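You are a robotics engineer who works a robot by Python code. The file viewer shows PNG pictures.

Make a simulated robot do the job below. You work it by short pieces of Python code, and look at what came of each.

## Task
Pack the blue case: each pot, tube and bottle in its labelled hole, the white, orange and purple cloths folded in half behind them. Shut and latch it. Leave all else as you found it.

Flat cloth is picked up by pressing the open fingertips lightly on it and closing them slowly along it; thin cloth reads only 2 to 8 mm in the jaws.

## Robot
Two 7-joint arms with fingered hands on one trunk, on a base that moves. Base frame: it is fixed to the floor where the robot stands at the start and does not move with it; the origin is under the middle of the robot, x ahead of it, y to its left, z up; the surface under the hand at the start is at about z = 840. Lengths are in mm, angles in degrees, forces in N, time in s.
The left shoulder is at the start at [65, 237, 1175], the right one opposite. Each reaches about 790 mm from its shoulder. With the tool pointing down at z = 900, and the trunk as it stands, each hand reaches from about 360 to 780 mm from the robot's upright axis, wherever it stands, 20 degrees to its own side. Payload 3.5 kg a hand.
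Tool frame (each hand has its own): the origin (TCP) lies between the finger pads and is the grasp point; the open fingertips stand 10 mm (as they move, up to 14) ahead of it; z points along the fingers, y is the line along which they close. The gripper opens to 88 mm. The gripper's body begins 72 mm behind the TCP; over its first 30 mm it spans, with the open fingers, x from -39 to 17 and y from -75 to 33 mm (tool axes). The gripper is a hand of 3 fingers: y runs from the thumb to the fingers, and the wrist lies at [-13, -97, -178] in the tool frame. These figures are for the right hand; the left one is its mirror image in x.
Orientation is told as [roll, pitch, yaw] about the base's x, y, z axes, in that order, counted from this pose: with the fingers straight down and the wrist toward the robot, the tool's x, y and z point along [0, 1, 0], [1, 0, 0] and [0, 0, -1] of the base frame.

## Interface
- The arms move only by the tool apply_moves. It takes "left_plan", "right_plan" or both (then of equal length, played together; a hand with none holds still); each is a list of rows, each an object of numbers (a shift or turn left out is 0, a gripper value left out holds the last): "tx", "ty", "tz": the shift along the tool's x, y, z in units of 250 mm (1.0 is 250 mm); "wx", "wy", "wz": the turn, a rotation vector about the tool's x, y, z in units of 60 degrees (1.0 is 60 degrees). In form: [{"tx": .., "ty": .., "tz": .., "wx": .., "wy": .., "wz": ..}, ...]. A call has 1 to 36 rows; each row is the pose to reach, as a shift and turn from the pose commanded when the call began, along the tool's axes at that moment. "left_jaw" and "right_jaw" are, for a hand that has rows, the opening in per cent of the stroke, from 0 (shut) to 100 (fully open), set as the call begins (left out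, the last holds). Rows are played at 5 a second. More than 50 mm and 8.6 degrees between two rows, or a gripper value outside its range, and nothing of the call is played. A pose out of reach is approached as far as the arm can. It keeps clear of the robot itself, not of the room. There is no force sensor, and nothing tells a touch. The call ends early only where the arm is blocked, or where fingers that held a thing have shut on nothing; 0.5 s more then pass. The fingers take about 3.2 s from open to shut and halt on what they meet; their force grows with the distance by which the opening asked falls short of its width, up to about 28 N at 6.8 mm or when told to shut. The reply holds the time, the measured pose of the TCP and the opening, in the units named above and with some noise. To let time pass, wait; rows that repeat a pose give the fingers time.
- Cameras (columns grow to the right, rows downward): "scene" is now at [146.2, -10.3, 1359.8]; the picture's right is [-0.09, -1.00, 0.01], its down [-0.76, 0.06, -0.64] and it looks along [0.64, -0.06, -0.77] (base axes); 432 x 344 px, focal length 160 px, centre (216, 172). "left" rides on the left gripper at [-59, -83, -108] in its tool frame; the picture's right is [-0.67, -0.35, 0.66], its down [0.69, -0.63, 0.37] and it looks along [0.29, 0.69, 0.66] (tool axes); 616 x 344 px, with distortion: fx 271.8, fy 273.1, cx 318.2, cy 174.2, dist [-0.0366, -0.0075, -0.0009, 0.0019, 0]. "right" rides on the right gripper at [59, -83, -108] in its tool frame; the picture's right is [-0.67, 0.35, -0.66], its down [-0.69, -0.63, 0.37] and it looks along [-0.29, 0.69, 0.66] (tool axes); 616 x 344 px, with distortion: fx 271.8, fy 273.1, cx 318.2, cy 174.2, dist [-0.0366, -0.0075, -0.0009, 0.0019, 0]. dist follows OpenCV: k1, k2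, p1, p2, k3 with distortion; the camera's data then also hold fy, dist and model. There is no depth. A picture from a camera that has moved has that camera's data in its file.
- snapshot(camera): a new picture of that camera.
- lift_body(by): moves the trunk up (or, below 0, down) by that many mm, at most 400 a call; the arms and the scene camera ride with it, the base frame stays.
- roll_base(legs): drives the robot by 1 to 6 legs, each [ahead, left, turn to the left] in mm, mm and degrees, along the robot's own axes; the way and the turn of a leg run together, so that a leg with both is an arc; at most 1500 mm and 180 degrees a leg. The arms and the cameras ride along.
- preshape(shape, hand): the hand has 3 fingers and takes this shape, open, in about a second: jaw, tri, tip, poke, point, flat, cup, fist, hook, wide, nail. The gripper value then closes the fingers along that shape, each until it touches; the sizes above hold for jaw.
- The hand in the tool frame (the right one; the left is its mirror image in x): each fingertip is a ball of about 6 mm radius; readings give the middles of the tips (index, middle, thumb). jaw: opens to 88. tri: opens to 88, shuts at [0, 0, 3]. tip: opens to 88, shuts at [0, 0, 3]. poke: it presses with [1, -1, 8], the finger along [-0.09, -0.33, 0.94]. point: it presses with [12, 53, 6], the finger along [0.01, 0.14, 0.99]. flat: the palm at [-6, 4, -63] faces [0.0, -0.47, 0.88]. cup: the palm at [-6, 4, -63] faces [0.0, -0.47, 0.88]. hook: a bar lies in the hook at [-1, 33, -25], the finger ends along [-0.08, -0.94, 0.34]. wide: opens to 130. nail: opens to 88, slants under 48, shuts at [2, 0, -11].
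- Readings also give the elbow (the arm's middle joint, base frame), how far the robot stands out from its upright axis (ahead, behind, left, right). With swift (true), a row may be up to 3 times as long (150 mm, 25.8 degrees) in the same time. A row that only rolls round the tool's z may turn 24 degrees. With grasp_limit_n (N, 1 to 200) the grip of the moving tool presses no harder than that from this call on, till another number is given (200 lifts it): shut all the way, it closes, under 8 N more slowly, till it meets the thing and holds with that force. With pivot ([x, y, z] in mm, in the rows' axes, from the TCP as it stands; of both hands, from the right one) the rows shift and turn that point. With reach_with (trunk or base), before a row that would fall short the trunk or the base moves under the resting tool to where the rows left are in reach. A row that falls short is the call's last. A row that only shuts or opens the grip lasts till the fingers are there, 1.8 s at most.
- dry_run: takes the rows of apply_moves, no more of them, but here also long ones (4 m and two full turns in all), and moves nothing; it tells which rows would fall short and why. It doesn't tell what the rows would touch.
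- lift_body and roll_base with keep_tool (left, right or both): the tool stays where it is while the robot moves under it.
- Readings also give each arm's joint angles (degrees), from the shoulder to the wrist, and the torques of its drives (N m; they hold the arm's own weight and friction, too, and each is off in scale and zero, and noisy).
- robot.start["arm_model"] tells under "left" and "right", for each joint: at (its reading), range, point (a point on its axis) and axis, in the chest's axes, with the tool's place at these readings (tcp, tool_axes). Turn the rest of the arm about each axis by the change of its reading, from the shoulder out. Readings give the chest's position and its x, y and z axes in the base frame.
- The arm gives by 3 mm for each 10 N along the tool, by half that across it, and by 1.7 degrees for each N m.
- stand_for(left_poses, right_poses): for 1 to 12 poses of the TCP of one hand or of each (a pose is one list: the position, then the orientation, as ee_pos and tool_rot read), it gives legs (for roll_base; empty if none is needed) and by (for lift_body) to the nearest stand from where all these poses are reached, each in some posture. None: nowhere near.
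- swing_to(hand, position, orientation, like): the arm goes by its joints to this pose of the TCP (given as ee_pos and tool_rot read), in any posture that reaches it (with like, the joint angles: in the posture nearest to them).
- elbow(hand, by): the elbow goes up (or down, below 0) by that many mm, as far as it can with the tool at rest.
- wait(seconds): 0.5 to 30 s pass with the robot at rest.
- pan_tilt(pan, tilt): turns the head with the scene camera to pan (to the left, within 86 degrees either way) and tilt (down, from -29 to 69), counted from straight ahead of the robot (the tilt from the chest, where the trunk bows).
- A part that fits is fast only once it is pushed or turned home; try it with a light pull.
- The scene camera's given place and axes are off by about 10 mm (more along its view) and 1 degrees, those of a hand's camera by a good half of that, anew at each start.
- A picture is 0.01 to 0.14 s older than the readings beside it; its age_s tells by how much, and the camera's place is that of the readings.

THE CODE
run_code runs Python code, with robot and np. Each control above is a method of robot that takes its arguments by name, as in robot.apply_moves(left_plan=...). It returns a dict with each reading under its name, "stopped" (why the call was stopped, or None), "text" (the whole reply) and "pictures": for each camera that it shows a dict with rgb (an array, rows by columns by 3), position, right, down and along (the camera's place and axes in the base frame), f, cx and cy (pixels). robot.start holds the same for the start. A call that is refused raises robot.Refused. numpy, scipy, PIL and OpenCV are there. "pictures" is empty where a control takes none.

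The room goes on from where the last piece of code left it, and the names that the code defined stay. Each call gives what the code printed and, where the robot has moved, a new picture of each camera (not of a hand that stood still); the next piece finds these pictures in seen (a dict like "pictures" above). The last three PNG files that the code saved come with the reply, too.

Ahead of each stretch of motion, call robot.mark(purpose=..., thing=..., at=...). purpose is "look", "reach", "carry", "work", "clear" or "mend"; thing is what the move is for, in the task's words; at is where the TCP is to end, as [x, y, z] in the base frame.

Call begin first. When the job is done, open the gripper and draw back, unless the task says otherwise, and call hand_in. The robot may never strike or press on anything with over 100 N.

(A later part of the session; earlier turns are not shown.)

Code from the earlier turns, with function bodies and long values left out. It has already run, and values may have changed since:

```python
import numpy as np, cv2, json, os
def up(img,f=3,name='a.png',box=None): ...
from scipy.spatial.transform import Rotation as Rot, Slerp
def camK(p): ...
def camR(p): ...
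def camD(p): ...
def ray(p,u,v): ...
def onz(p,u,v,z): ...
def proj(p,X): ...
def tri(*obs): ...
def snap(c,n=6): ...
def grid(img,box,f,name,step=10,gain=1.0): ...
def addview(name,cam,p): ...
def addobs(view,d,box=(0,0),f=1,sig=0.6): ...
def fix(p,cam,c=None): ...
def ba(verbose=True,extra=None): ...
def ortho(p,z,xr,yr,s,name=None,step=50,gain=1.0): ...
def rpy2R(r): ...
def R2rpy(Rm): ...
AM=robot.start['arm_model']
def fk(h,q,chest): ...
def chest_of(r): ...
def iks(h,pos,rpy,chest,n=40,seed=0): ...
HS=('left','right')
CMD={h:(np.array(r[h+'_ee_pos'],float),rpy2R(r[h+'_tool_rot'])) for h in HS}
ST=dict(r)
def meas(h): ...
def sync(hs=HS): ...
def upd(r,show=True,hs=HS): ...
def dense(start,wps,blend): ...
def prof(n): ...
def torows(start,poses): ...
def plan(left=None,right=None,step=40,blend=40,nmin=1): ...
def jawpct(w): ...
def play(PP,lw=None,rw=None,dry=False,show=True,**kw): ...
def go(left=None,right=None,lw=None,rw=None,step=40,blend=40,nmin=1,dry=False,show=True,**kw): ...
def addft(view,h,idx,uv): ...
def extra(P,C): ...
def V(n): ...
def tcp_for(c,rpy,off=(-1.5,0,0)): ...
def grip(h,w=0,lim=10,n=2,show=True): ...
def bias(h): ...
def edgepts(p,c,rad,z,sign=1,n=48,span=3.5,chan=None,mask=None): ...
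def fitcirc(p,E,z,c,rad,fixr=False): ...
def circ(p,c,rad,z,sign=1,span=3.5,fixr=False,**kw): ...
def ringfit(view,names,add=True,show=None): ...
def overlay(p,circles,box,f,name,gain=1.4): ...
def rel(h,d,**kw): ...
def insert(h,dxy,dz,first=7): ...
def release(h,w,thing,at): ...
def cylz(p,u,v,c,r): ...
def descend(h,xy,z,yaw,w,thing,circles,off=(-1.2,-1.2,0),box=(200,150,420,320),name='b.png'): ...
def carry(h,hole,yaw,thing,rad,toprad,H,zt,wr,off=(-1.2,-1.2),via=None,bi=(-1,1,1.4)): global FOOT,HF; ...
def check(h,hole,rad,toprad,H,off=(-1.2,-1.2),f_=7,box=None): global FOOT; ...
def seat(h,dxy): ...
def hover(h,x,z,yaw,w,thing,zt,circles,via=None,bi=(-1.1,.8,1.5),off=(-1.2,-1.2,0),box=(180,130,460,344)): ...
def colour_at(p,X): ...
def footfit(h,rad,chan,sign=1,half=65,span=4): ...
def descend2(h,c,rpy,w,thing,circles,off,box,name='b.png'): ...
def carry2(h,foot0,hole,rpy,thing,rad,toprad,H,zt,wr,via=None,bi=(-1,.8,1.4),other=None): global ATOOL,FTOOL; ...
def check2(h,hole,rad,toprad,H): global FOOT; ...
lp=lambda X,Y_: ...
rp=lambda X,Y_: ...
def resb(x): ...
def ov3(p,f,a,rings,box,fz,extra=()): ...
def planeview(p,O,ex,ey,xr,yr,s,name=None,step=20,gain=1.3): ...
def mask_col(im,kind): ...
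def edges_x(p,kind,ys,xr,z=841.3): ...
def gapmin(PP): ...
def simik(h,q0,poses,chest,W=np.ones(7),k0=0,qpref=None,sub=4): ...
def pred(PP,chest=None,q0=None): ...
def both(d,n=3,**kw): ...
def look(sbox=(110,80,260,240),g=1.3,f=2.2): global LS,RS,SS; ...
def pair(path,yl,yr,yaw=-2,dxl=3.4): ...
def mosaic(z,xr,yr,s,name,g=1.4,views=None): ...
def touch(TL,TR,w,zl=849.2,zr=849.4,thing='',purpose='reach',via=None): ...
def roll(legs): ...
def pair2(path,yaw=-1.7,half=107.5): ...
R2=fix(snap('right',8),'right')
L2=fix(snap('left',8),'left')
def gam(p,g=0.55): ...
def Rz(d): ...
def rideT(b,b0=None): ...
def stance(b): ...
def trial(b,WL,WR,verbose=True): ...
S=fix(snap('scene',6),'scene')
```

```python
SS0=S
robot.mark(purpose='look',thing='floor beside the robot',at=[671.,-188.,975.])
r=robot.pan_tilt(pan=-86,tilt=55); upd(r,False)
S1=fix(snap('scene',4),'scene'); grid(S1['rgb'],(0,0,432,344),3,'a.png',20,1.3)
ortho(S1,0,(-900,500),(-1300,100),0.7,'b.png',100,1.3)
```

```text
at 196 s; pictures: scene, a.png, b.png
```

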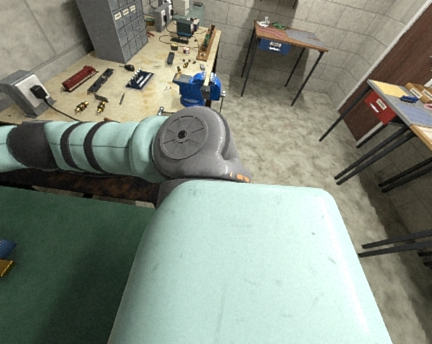

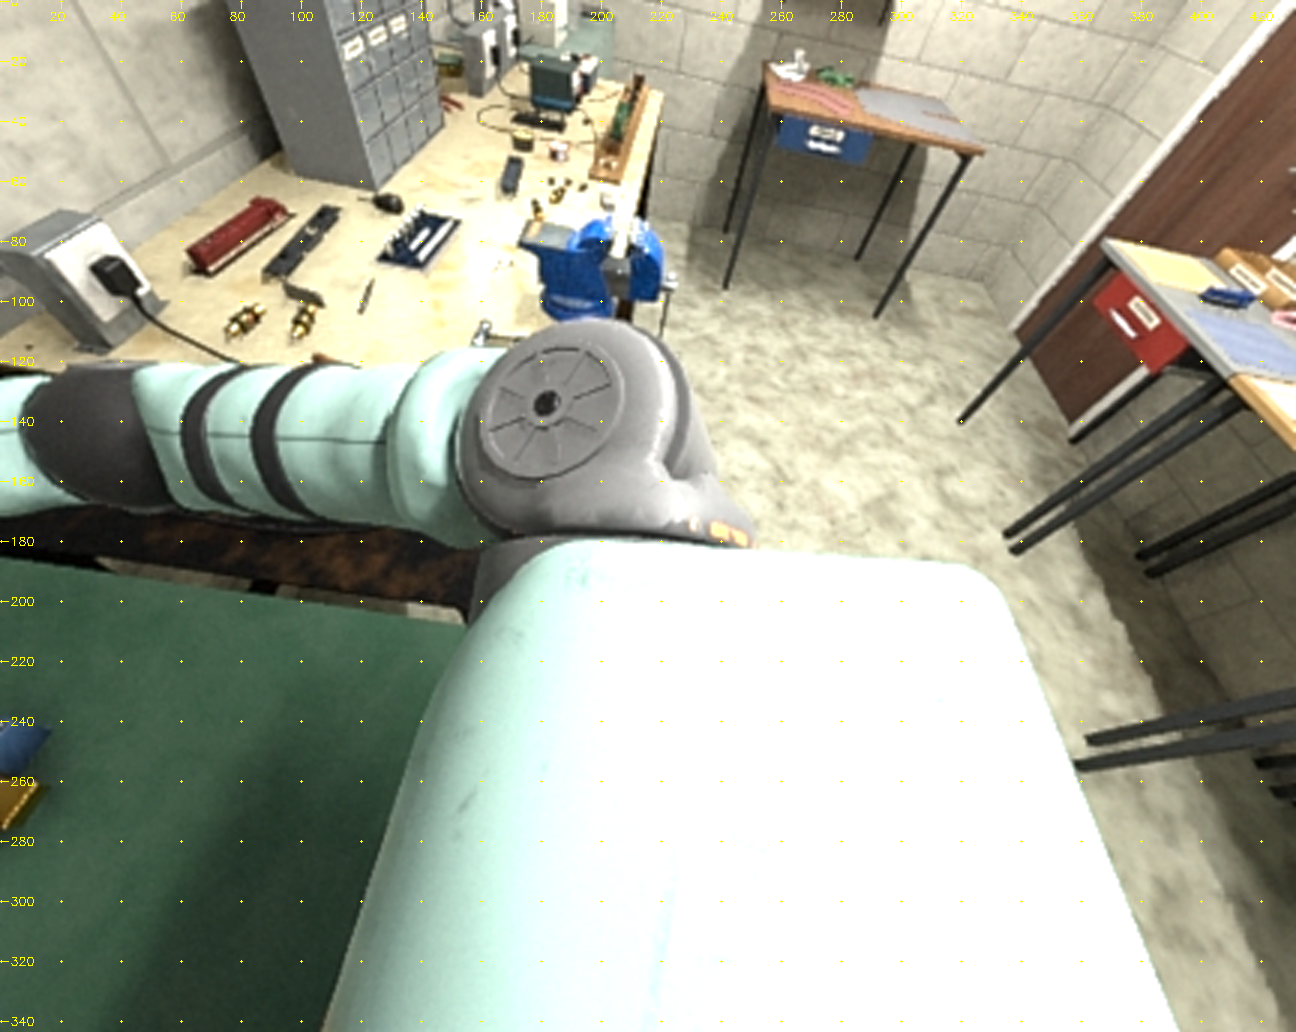

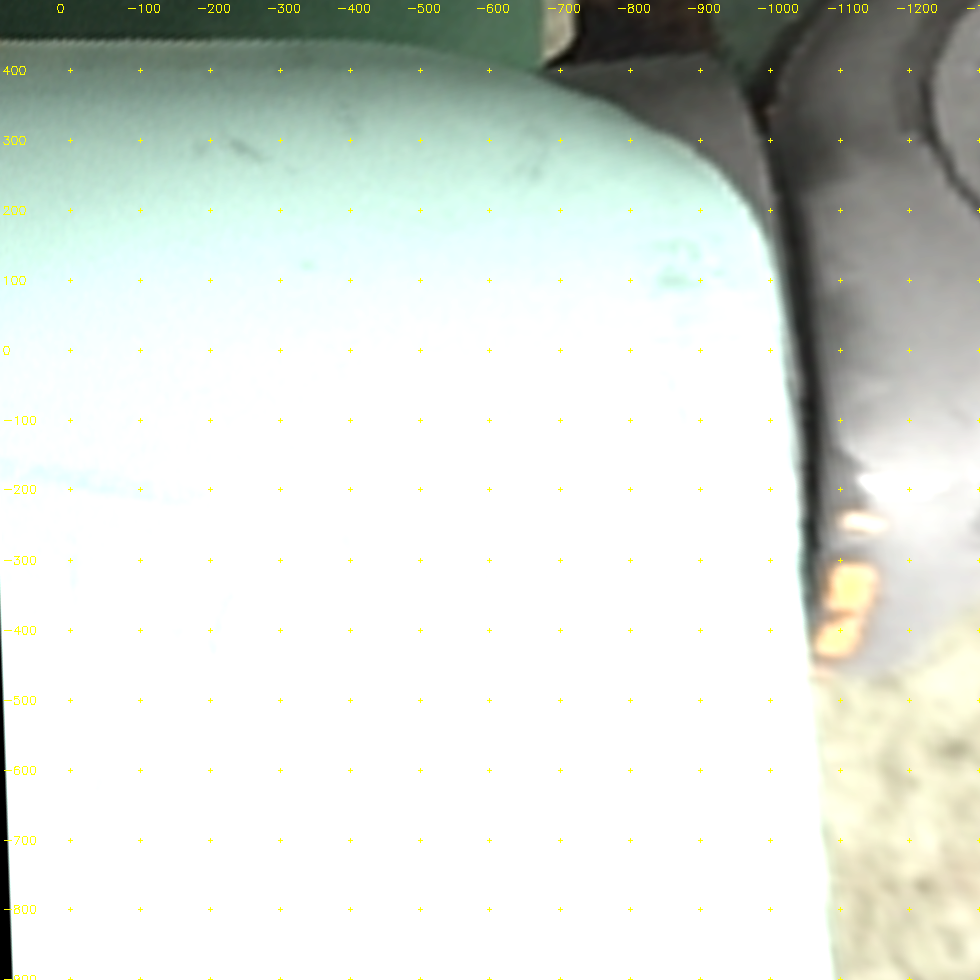

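```python
for n,(u,v,z) in dict(leg1=(320,140,0),leg2=(336,183,0),leg3=(358,255,0),vise_handle=(224,95,930),vise_top=(210,75,1000),bench_edge=(212,55,850)).items(): print(n,onz(S1,u,v,z).round())
for f in [stance,]: pass
b=(-150,-260,52)
ch,C=stance(b); print({h:(C[h][0].round(),np.round(R2rpy(C[h][1]))) for h in C})
# white corners again from the last forward scene picture
ortho(SS0,841.3,(160,520),(60,420),2.5,'a.png',20,1.3)
```

```text
leg1 [-1505. -1914.     0.]
leg2 [-1461. -1205.     0.]
leg3 [-1369.  -464.     0.]
vise_handle [  -7. -931.  930.]
vise_top [  72. -951. 1000.]
bench_edge [   97. -1621.   850.]
{'left': (array([194., 349., 975.]), array([-0., -2., 50.])), 'right': (array([360., 212., 975.]), array([ 0., -2., 50.]))}
at 196 s; pictures: a.png
```

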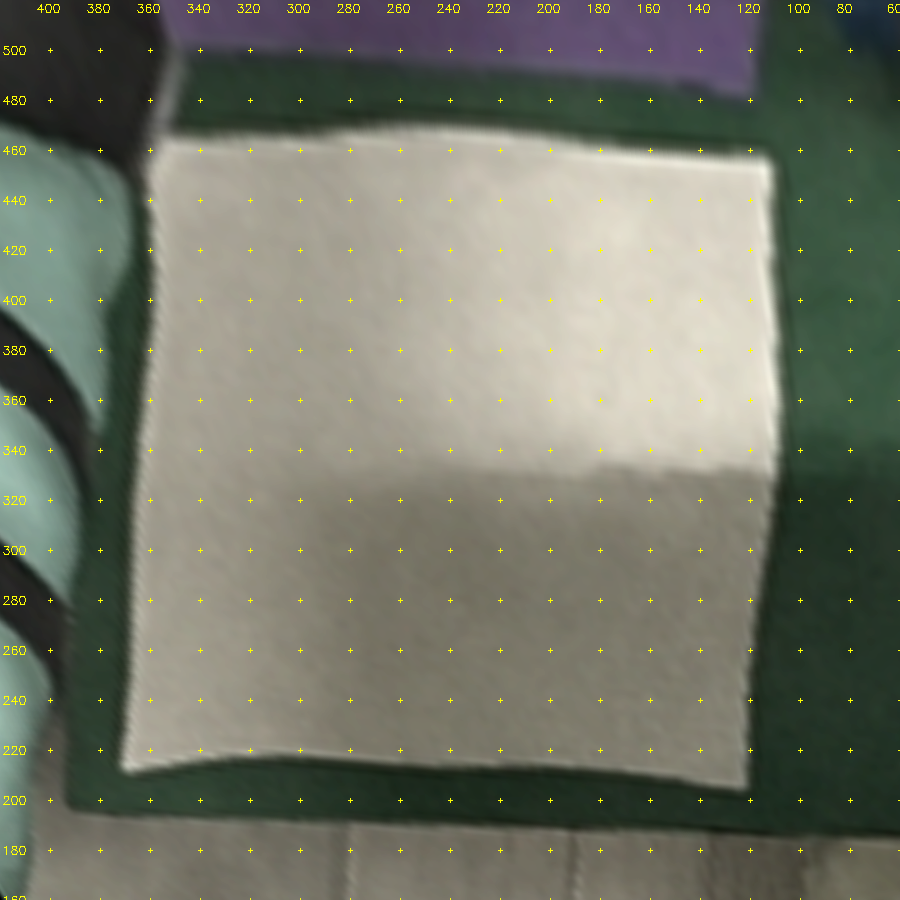

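```python
def leg_to(b):
    b0=ST['robot x, y, heading']; d=Rz(-b0[2])[:2,:2]@(np.array(b[:2])-b0[:2]); th=np.radians(b[2]-b0[2])
    if abs(th)>1e-3:
        Vm=np.array([[np.sin(th),-(1-np.cos(th))],[1-np.cos(th),np.sin(th)]])/th; d=np.linalg.solve(Vm,d)
    return [float(d[0]),float(d[1]),float(np.degrees(th))]
def back(b,w):
    """pose w (as at stance b) -> pose now"""
    Rr,t=rideT(b); return [*(Rr.T@(np.array(w[:3],float)-t)),*R2rpy(Rr.T@rpy2R(w[3:6]))]
b=(-150,-260,52)
WL=back(b,[220,140,975,0,-5,82]); WR=back(b,[443,130,975,0,-2,87]); print(np.round(WL),np.round(WR),leg_to(b))
PP=plan([WL],[WR],step=40); pred(PP); print(gapmin(PP)); play(PP,dry=True)
print(robot.stand_for(left_poses=[[220,146,850,0,-5,82]],right_poses=[[443,135,850,0,-2,87]]))
```

```text
[ 529. -123.  975.   -0.   -5.   30.] [ 658. -305.  975.    0.   -2.   35.] [-210.01599968153243, -109.07502646240793, 52.1]
 pred left elbow ymax 196 ymin 63 zmin 1029 end [ 299.   63. 1029.] [  68.   -4.  -36.   77.   58. -152.  138.] maxerr 0.0
 pred right elbow ymax -368 ymin -446 zmin 1083 end [ 308. -446. 1086.] [ 66.  41. -28.  62.  90. -81.   8.] maxerr 0.0
[47. 45. 44. 46. 50. 57. 63. 66.]
['every row is in reach']
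{'stopped': None, 'text': 'legs: [[0.0, 150.0, 0.0]]\nby: 0.0', 'legs': [[0.0, 150.0, 0.0]], 'by': 0.0, 'pictures': {}}
at 196 s; pictures: scene
```

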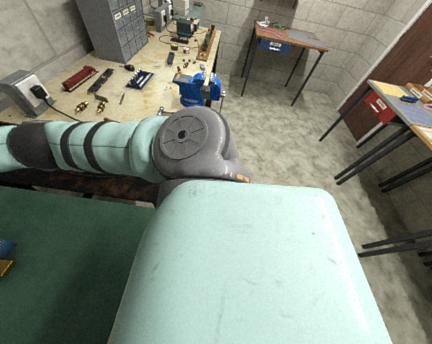

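```python
robot.mark(purpose='reach',thing='white cloth',at=[331.,135.,975.])
r=robot.pan_tilt(pan=-5,tilt=48); upd(r,False)
play(PP,lw=30,rw=30)
C0={h:CMD[h] for h in HS}; b0=list(ST['robot x, y, heading'])
r=roll([leg_to(b)])
look(sbox=(130,100,290,260)); mosaic(841.3,(170,500),(60,260),2.6,'c.png')
```

```text
t 200.9 stopped None ["left joints allow a turn about the tool's z of: [170.0, -10.0]", "right joints allow a turn about the tool's z of: [120.0, -30.0]"] base [-13.7, -76.6, -0.1] chest [-6.5, -81.6, 1168.8] out [730.0, 260.0, 310.0, 440.0]
  left [525.6, -122.3, 973.4] [0.1, -5.2, 30.0] w 29.2 elb [315.0, 84.0, 1050.0] q [72, 2, -45, 79, 72, -154, 148] err [-3.6  0.4 -1.6]
  right [658.4, -304.4, 975.5] [-0.1, -2.1, 35.0] w 28.8 elb [307.0, -445.0, 1085.0] q [66, 40, -28, 62, 89, -82, 8] err [0.1 0.5 0.5]
t 204.1 stopped None [] base [-155.9, -261.4, 51.8] chest [-146.4, -256.2, 1168.8] out [730.0, 250.0, 310.0, 440.0]
  left [214.4, 136.7, 974.4] [0.1, -5.3, 81.8] w 29.2 elb [-78.0, 99.0, 1049.0] q [72, 2, -44, 79, 72, -154, 148] err [0. 0. 0.]
  right [440.1, 128.2, 976.1] [-0.1, -2.1, 86.8] w 28.8 elb [333.0, -234.0, 1085.0] q [66, 40, -28, 62, 89, -82, 8] err [0. 0. 0.]
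at 204 s; pictures: scene, right, left, a.png, b.png, c.png
```

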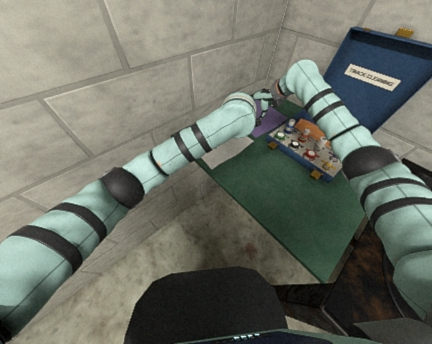

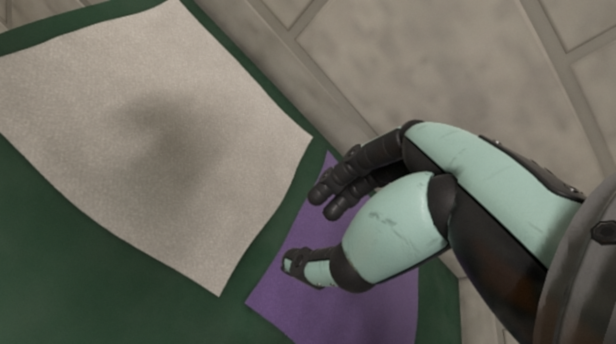

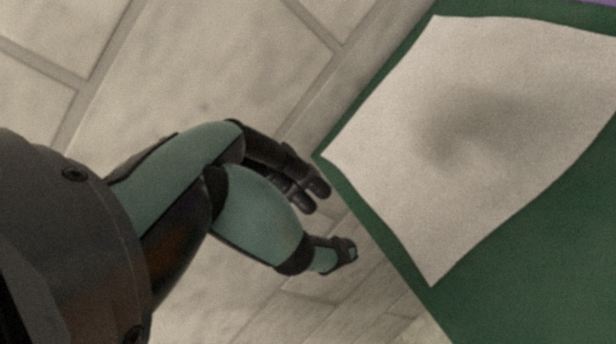

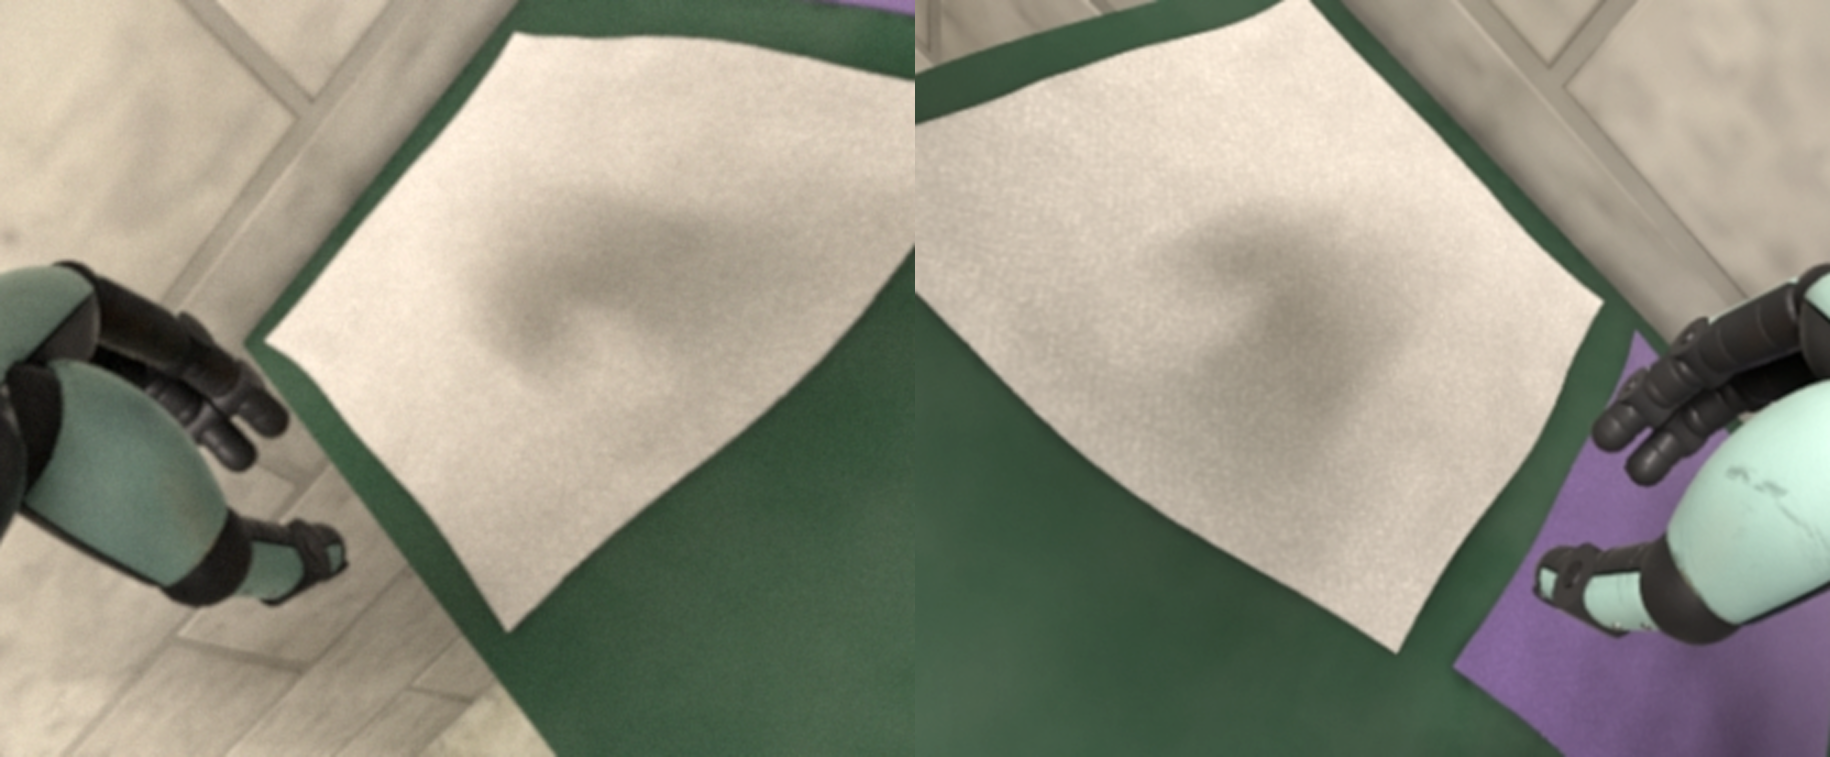

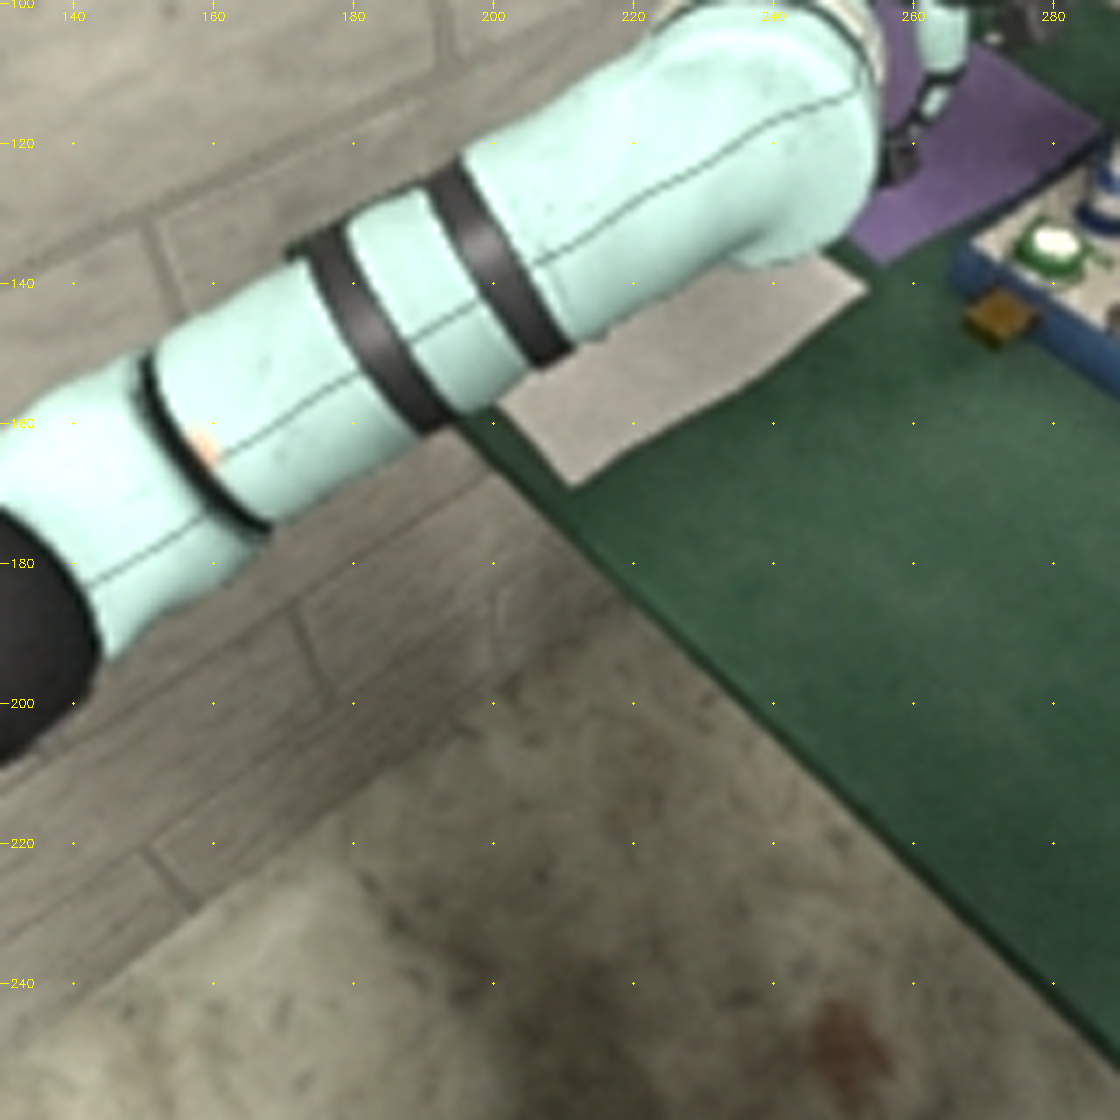

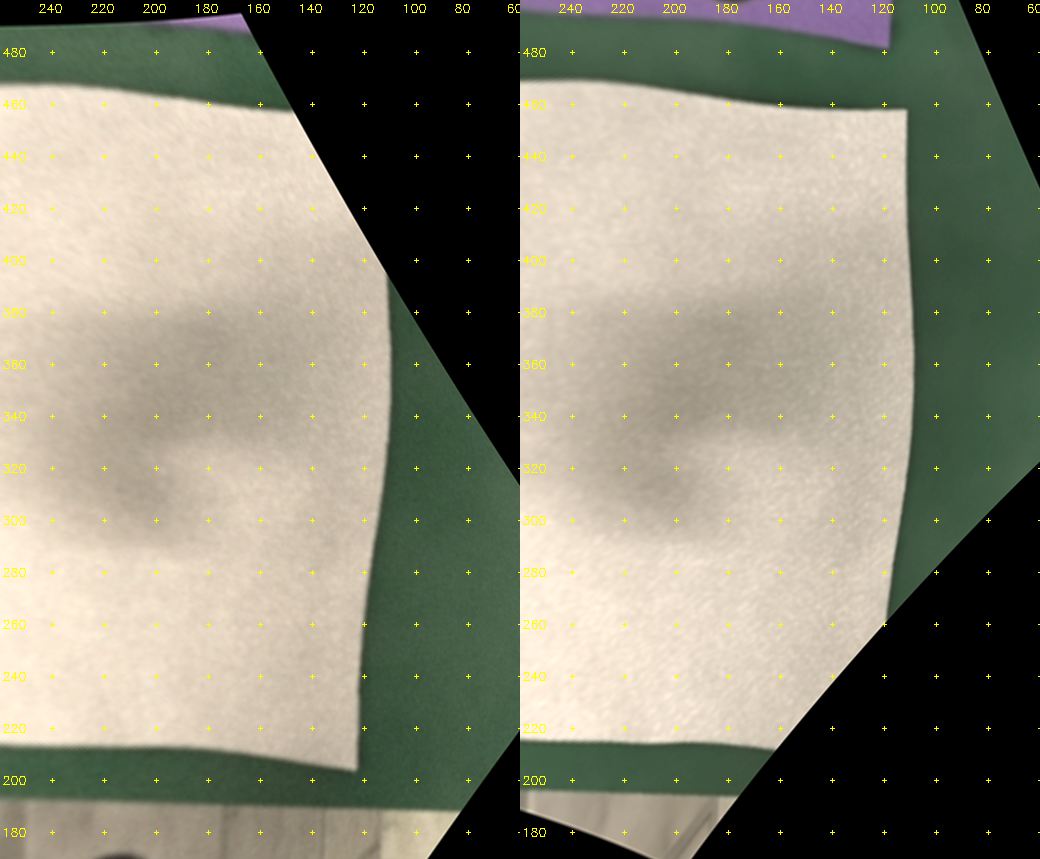

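```python
print(ST['left_fingertips'],ST['right_fingertips'],ST['left_joint torques'],ST['right_joint torques'])
touch([221,147,0,-5,84],[445,136.5,0,-2,87],30,zl=850.2,zr=849.6,thing='white cloth')
print(ST['left_joint torques'],ST['right_joint torques'])
for h in HS:
    p,Rm=meas(h); print(h,[(p+Rm@np.array(t)).round(1).tolist() for t in ST[h+'_fingertips']])
look(sbox=(130,100,290,260))
```

```text
[[-5.6, 20.9, 3.7], [9.3, 20.5, 2.9], [-0.5, -21.6, 1.7]] [[4.4, 21.0, 3.3], [-10.1, 21.4, 3.7], [0.2, -21.3, 3.2]] [13.41, 1.06, 4.55, 2.18, -0.31, -0.22, 0.04] [16.34, 5.24, 4.32, 2.61, 0.07, 0.41, 0.06]
 pred left elbow ymax 102 ymin 95 zmin 1031 end [ -86.   95. 1031.] [  69.    3.  -61.   65.   56. -122.  139.] maxerr 0.0
 pred right elbow ymax -216 ymin -233 zmin 1042 end [ 305. -216. 1042.] [ 61.  31. -28.  46.  83. -65. -11.] maxerr 0.0
gap 64.0
t 206.1 stopped None ["left joints allow a turn about the tool's z of: [150.0, -30.0]", "right joints allow a turn about the tool's z of: [100.0, -10.0]"] base [-155.9, -261.4, 51.8] chest [-148.1, -257.0, 1169.2] out [740.0, 260.0, 310.0, 400.0]
  left [219.9, 146.2, 851.9] [0.0, -4.9, 83.8] w 29.2 elb [-88.0, 95.0, 1029.0] q [69, 3, -60, 65, 55, -122, 138] err [-1.1 -0.8  1.7]
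  right [445.0, 136.8, 852.0] [-0.1, -2.1, 86.8] w 29.4 elb [304.0, -215.0, 1043.0] q [61, 31, -28, 46, 82, -65, -11] err [0.  0.3 2.4]
[[-5.6, 20.9, 3.7], [9.3, 20.5, 2.9], [-0.2, -21.3, 1.8]] [[4.4, 21.0, 3.3], [-10.1, 21.4, 3.7], [0.2, -21.3, 3.2]]
[11.04, 0.07, 4.48, 1.32, 0.06, 0.01, -0.03] [12.55, 4.21, 2.16, 1.79, -0.11, -0.03, -0.04]
left [[227.8, 166.6, 850.0], [212.9, 167.8, 850.8], [217.8, 125.2, 848.3]]
right [[441.8, 158.1, 849.5], [456.3, 157.7, 849.1], [443.6, 115.7, 848.0]]
at 206 s; pictures: scene, right, left, a.png, b.png
```

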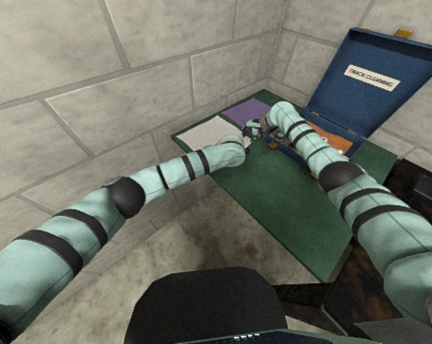

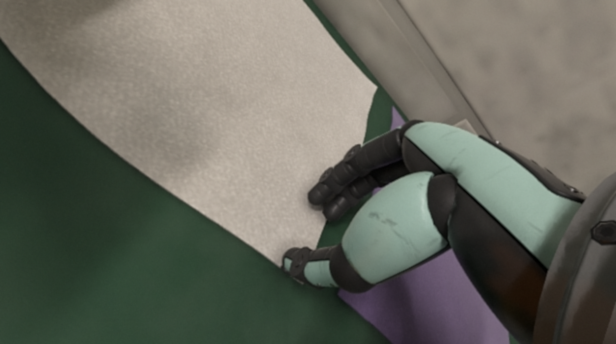

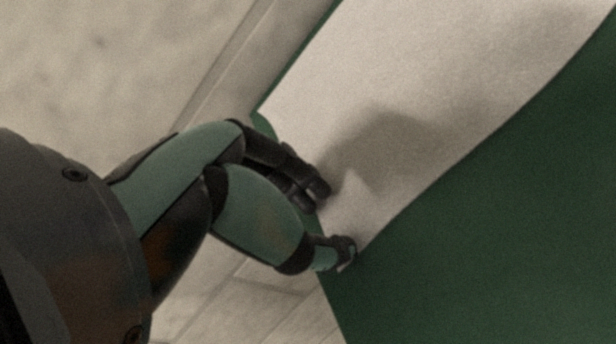

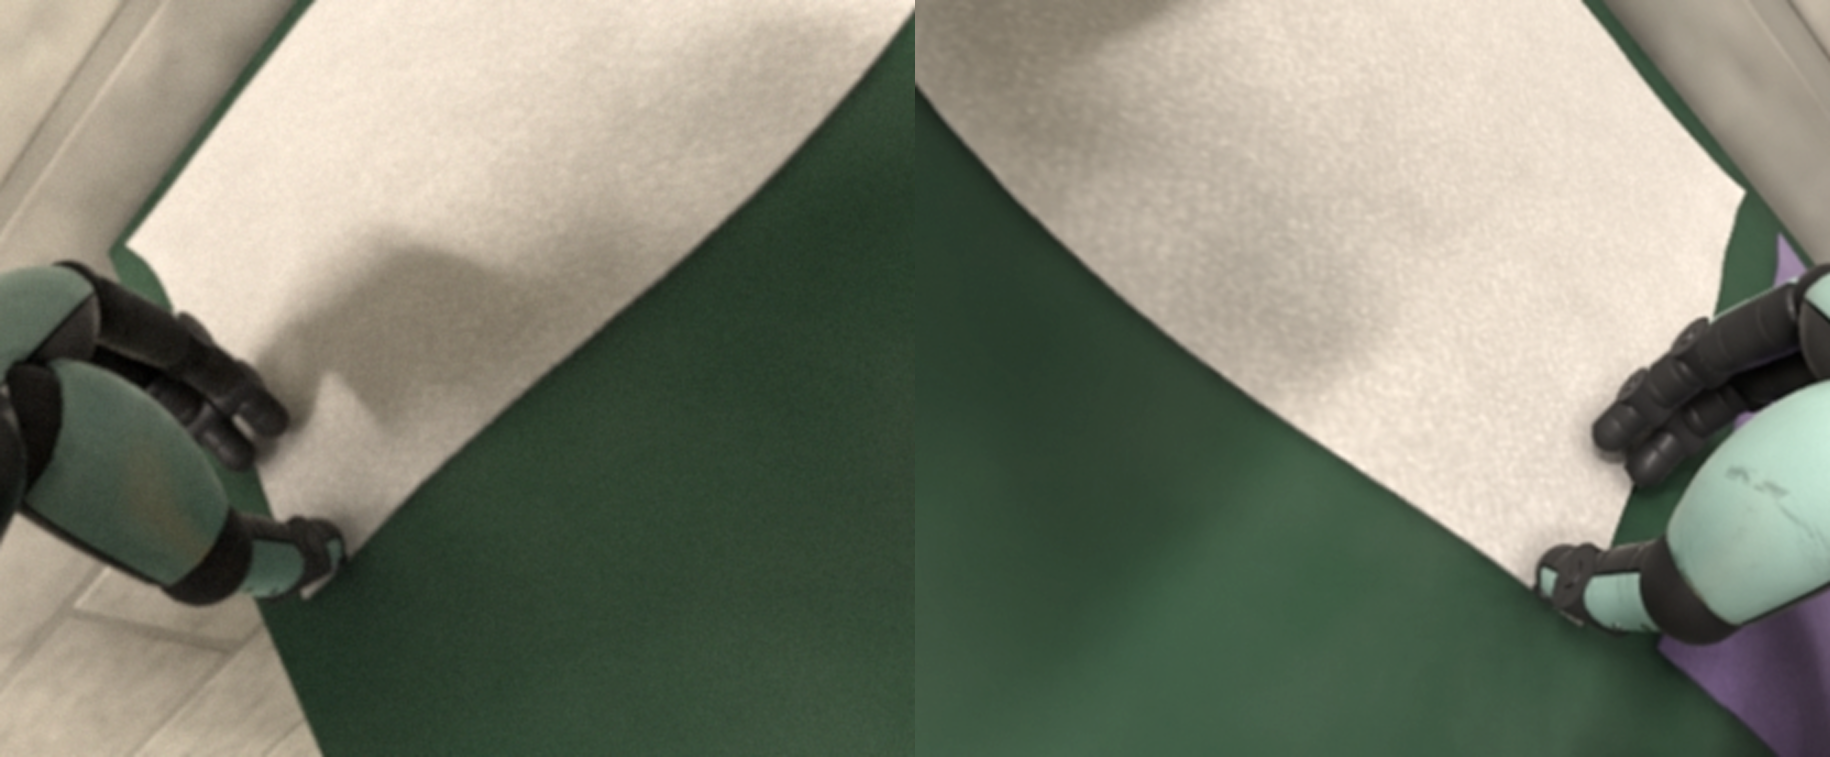

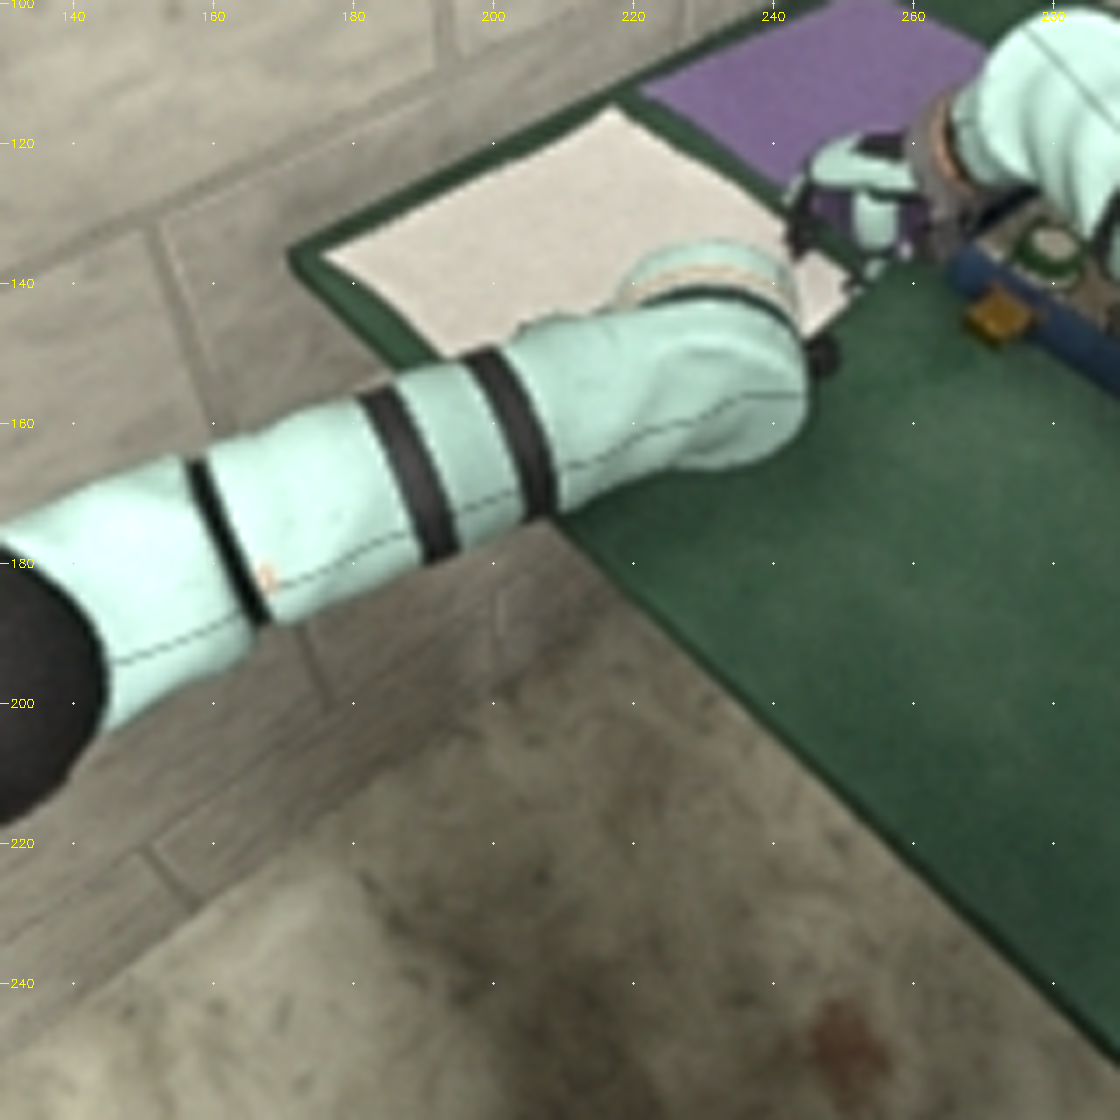

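```python
robot.mark(purpose='work',thing='white cloth',at=[333.,142.,850.])
PP={'left':[(CMD['left'][0]-[0,0,.8],CMD['left'][1])],'right':[CMD['right']]}
play(PP,lw=0,rw=0,grasp_limit_n=7); print(ST['left_fingertips'],ST['right_fingertips'])
look(sbox=(160,100,290,230))
```

```text
t 208.2 stopped None ["left joints allow a turn about the tool's z of: [150.0, -30.0]", "right joints allow a turn about the tool's z of: [100.0, -10.0]"] base [-155.9, -261.4, 51.8] chest [-147.7, -257.6, 1168.9] out [720.0, 260.0, 310.0, 400.0]
  left [220.8, 145.2, 851.1] [0.0, -4.7, 83.7] w 0.0 elb [-88.0, 94.0, 1029.0] q [69, 3, -60, 65, 55, -122, 138] err [-0.2 -1.8  1.7]
  right [445.2, 136.2, 850.8] [-0.1, -2.0, 86.8] w 0.8 elb [304.0, -215.0, 1043.0] q [61, 31, -28, 46, 82, -65, -11] err [ 0.2 -0.3  1.2]
[[-3.9, -4.7, 0.9], [7.9, -4.8, 2.1], [0.0, -12.0, 1.6]] [[3.8, -2.6, 0.4], [-9.6, -3.9, 0.9], [-0.2, -11.9, 2.4]]
at 208 s; pictures: scene, right, left, a.png, b.png
```

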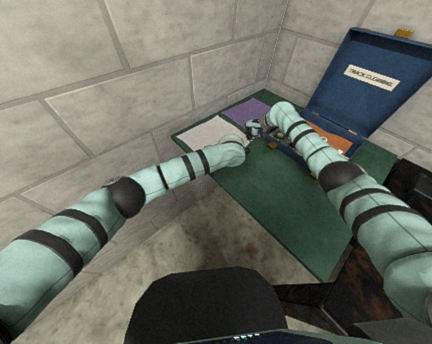

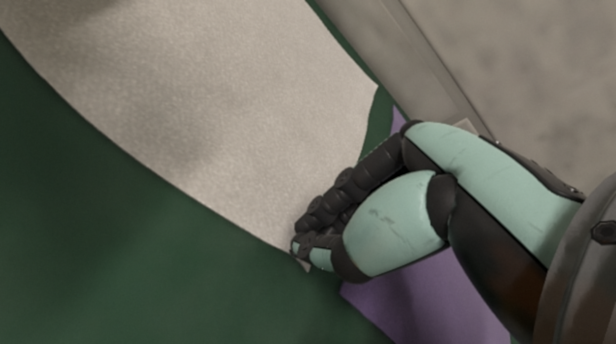

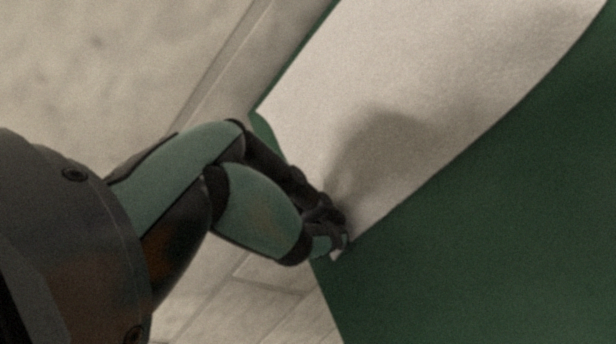

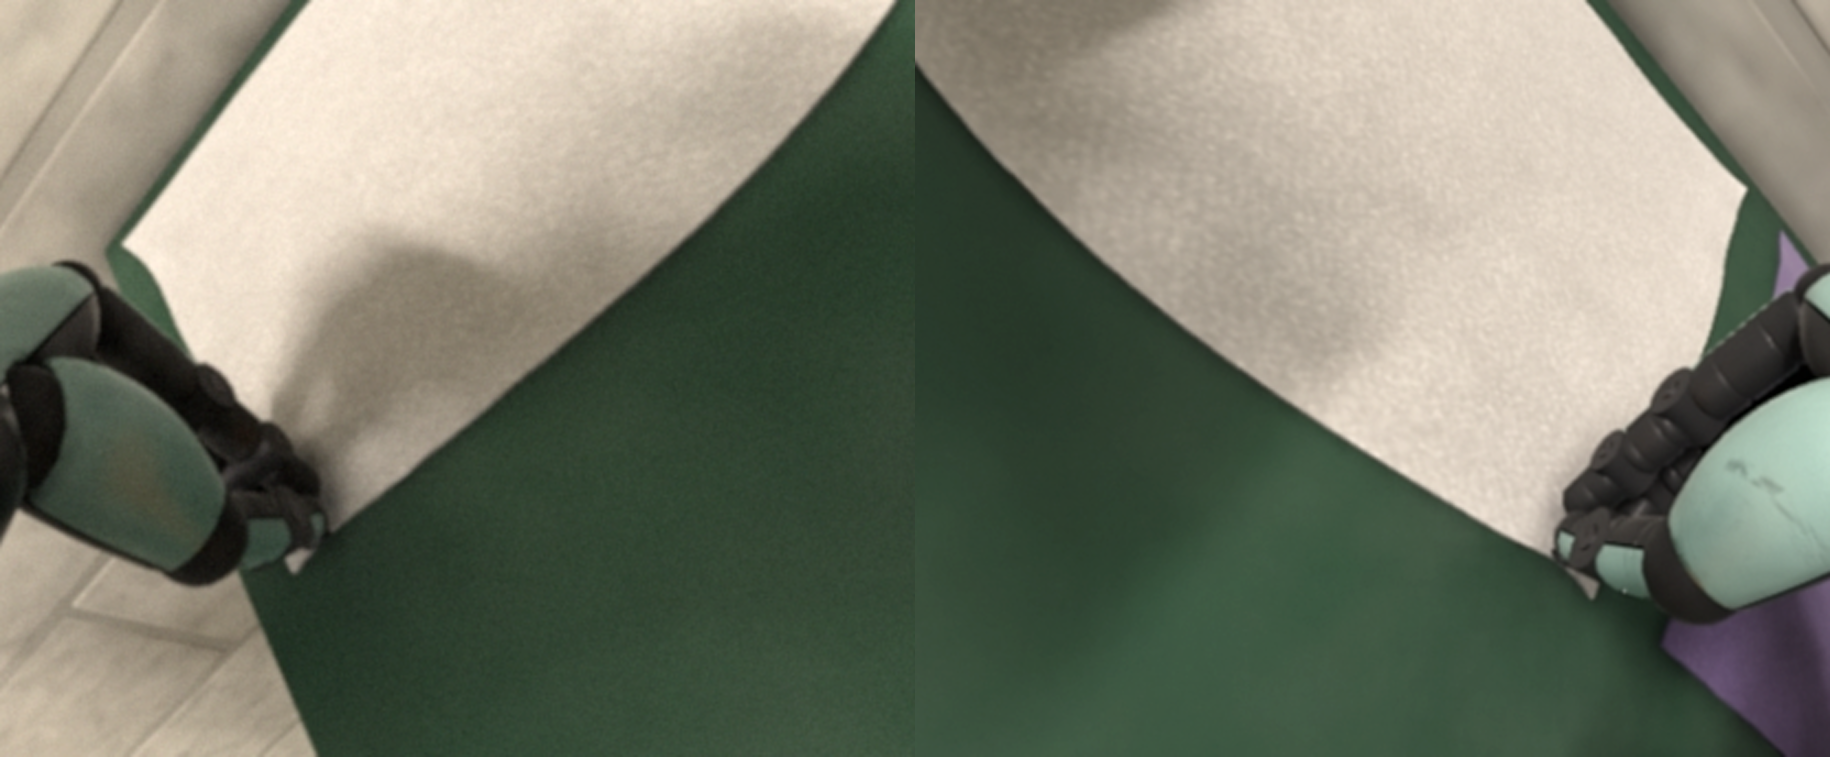

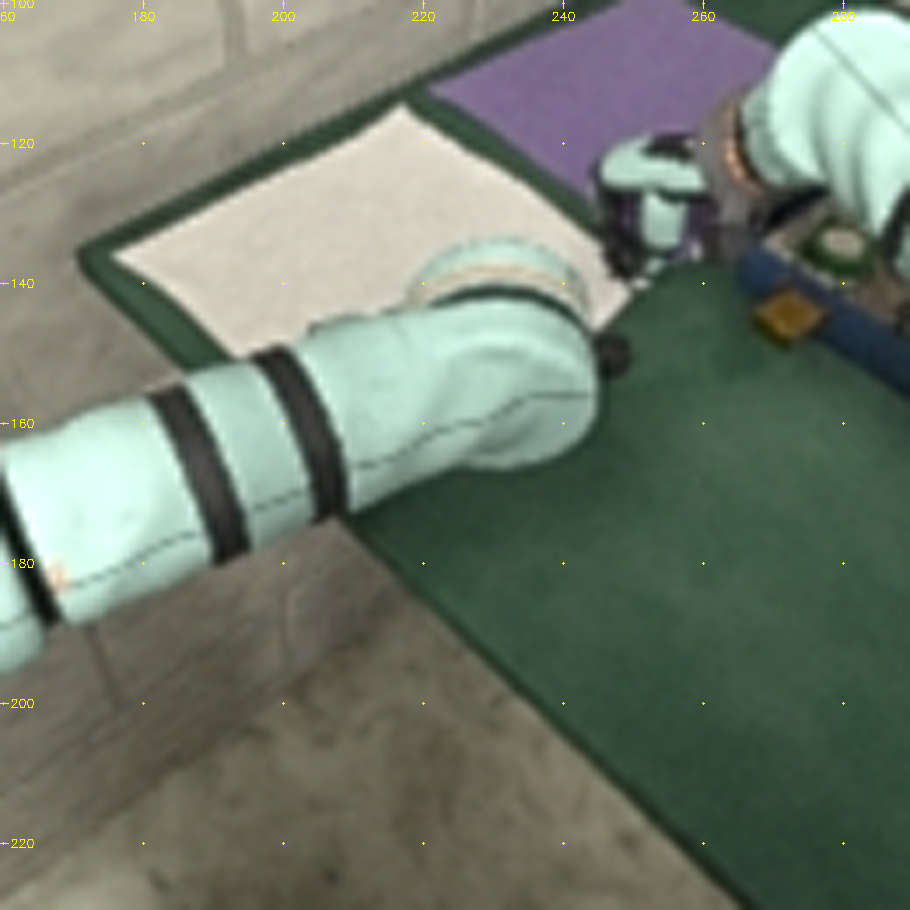

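```python
robot.mark(purpose='carry',thing='white cloth',at=[333.,145.,886.])
both({'left':(2,4,36),'right':(-2,4,36)},n=4); print(ST['left_fingertips'],ST['right_fingertips'])
look(sbox=(160,100,290,230))
```

```text
t 209.3 stopped stopped in row 3 (right hand): the held thing left the tool; the commanded pose is now the measured one ["left joints allow a turn about the tool's z of: [150.0, -30.0]", "right joints allow a turn about the tool's z of: [100.0, -20.0]", 'stopped in row 3 (right hand): the held thing left the tool; the commanded pose is now the measured one'] base [-155.9, -261.4, 51.8] chest [-146.4, -255.4, 1168.9] out [720.0, 250.0, 310.0, 410.0]
  left [222.1, 150.5, 874.7] [0.1, -4.9, 83.8] w 0.0 elb [-87.0, 98.0, 1035.0] q [70, 3, -57, 68, 57, -126, 139] err [ -0.9  -0.5 -10.7]
  right [443.8, 140.4, 875.3] [-0.1, -2.1, 86.8] w 1.6 elb [308.9, -218.0, 1050.0] q [62, 33, -28, 50, 82, -68, -6] err [  0.8  -0.1 -10.3]
!!! STOPPED stopped in row 3 (right hand): the held thing left the tool; the commanded pose is now the measured one
[[-4.7, -2.4, 2.5], [9.3, -1.4, 1.7], [1.0, -9.3, 1.7]] [[4.0, -0.9, 1.1], [-8.8, -1.0, 2.5], [0.4, -9.0, 1.0]]
at 209 s; pictures: scene, right, left, a.png, b.png
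```

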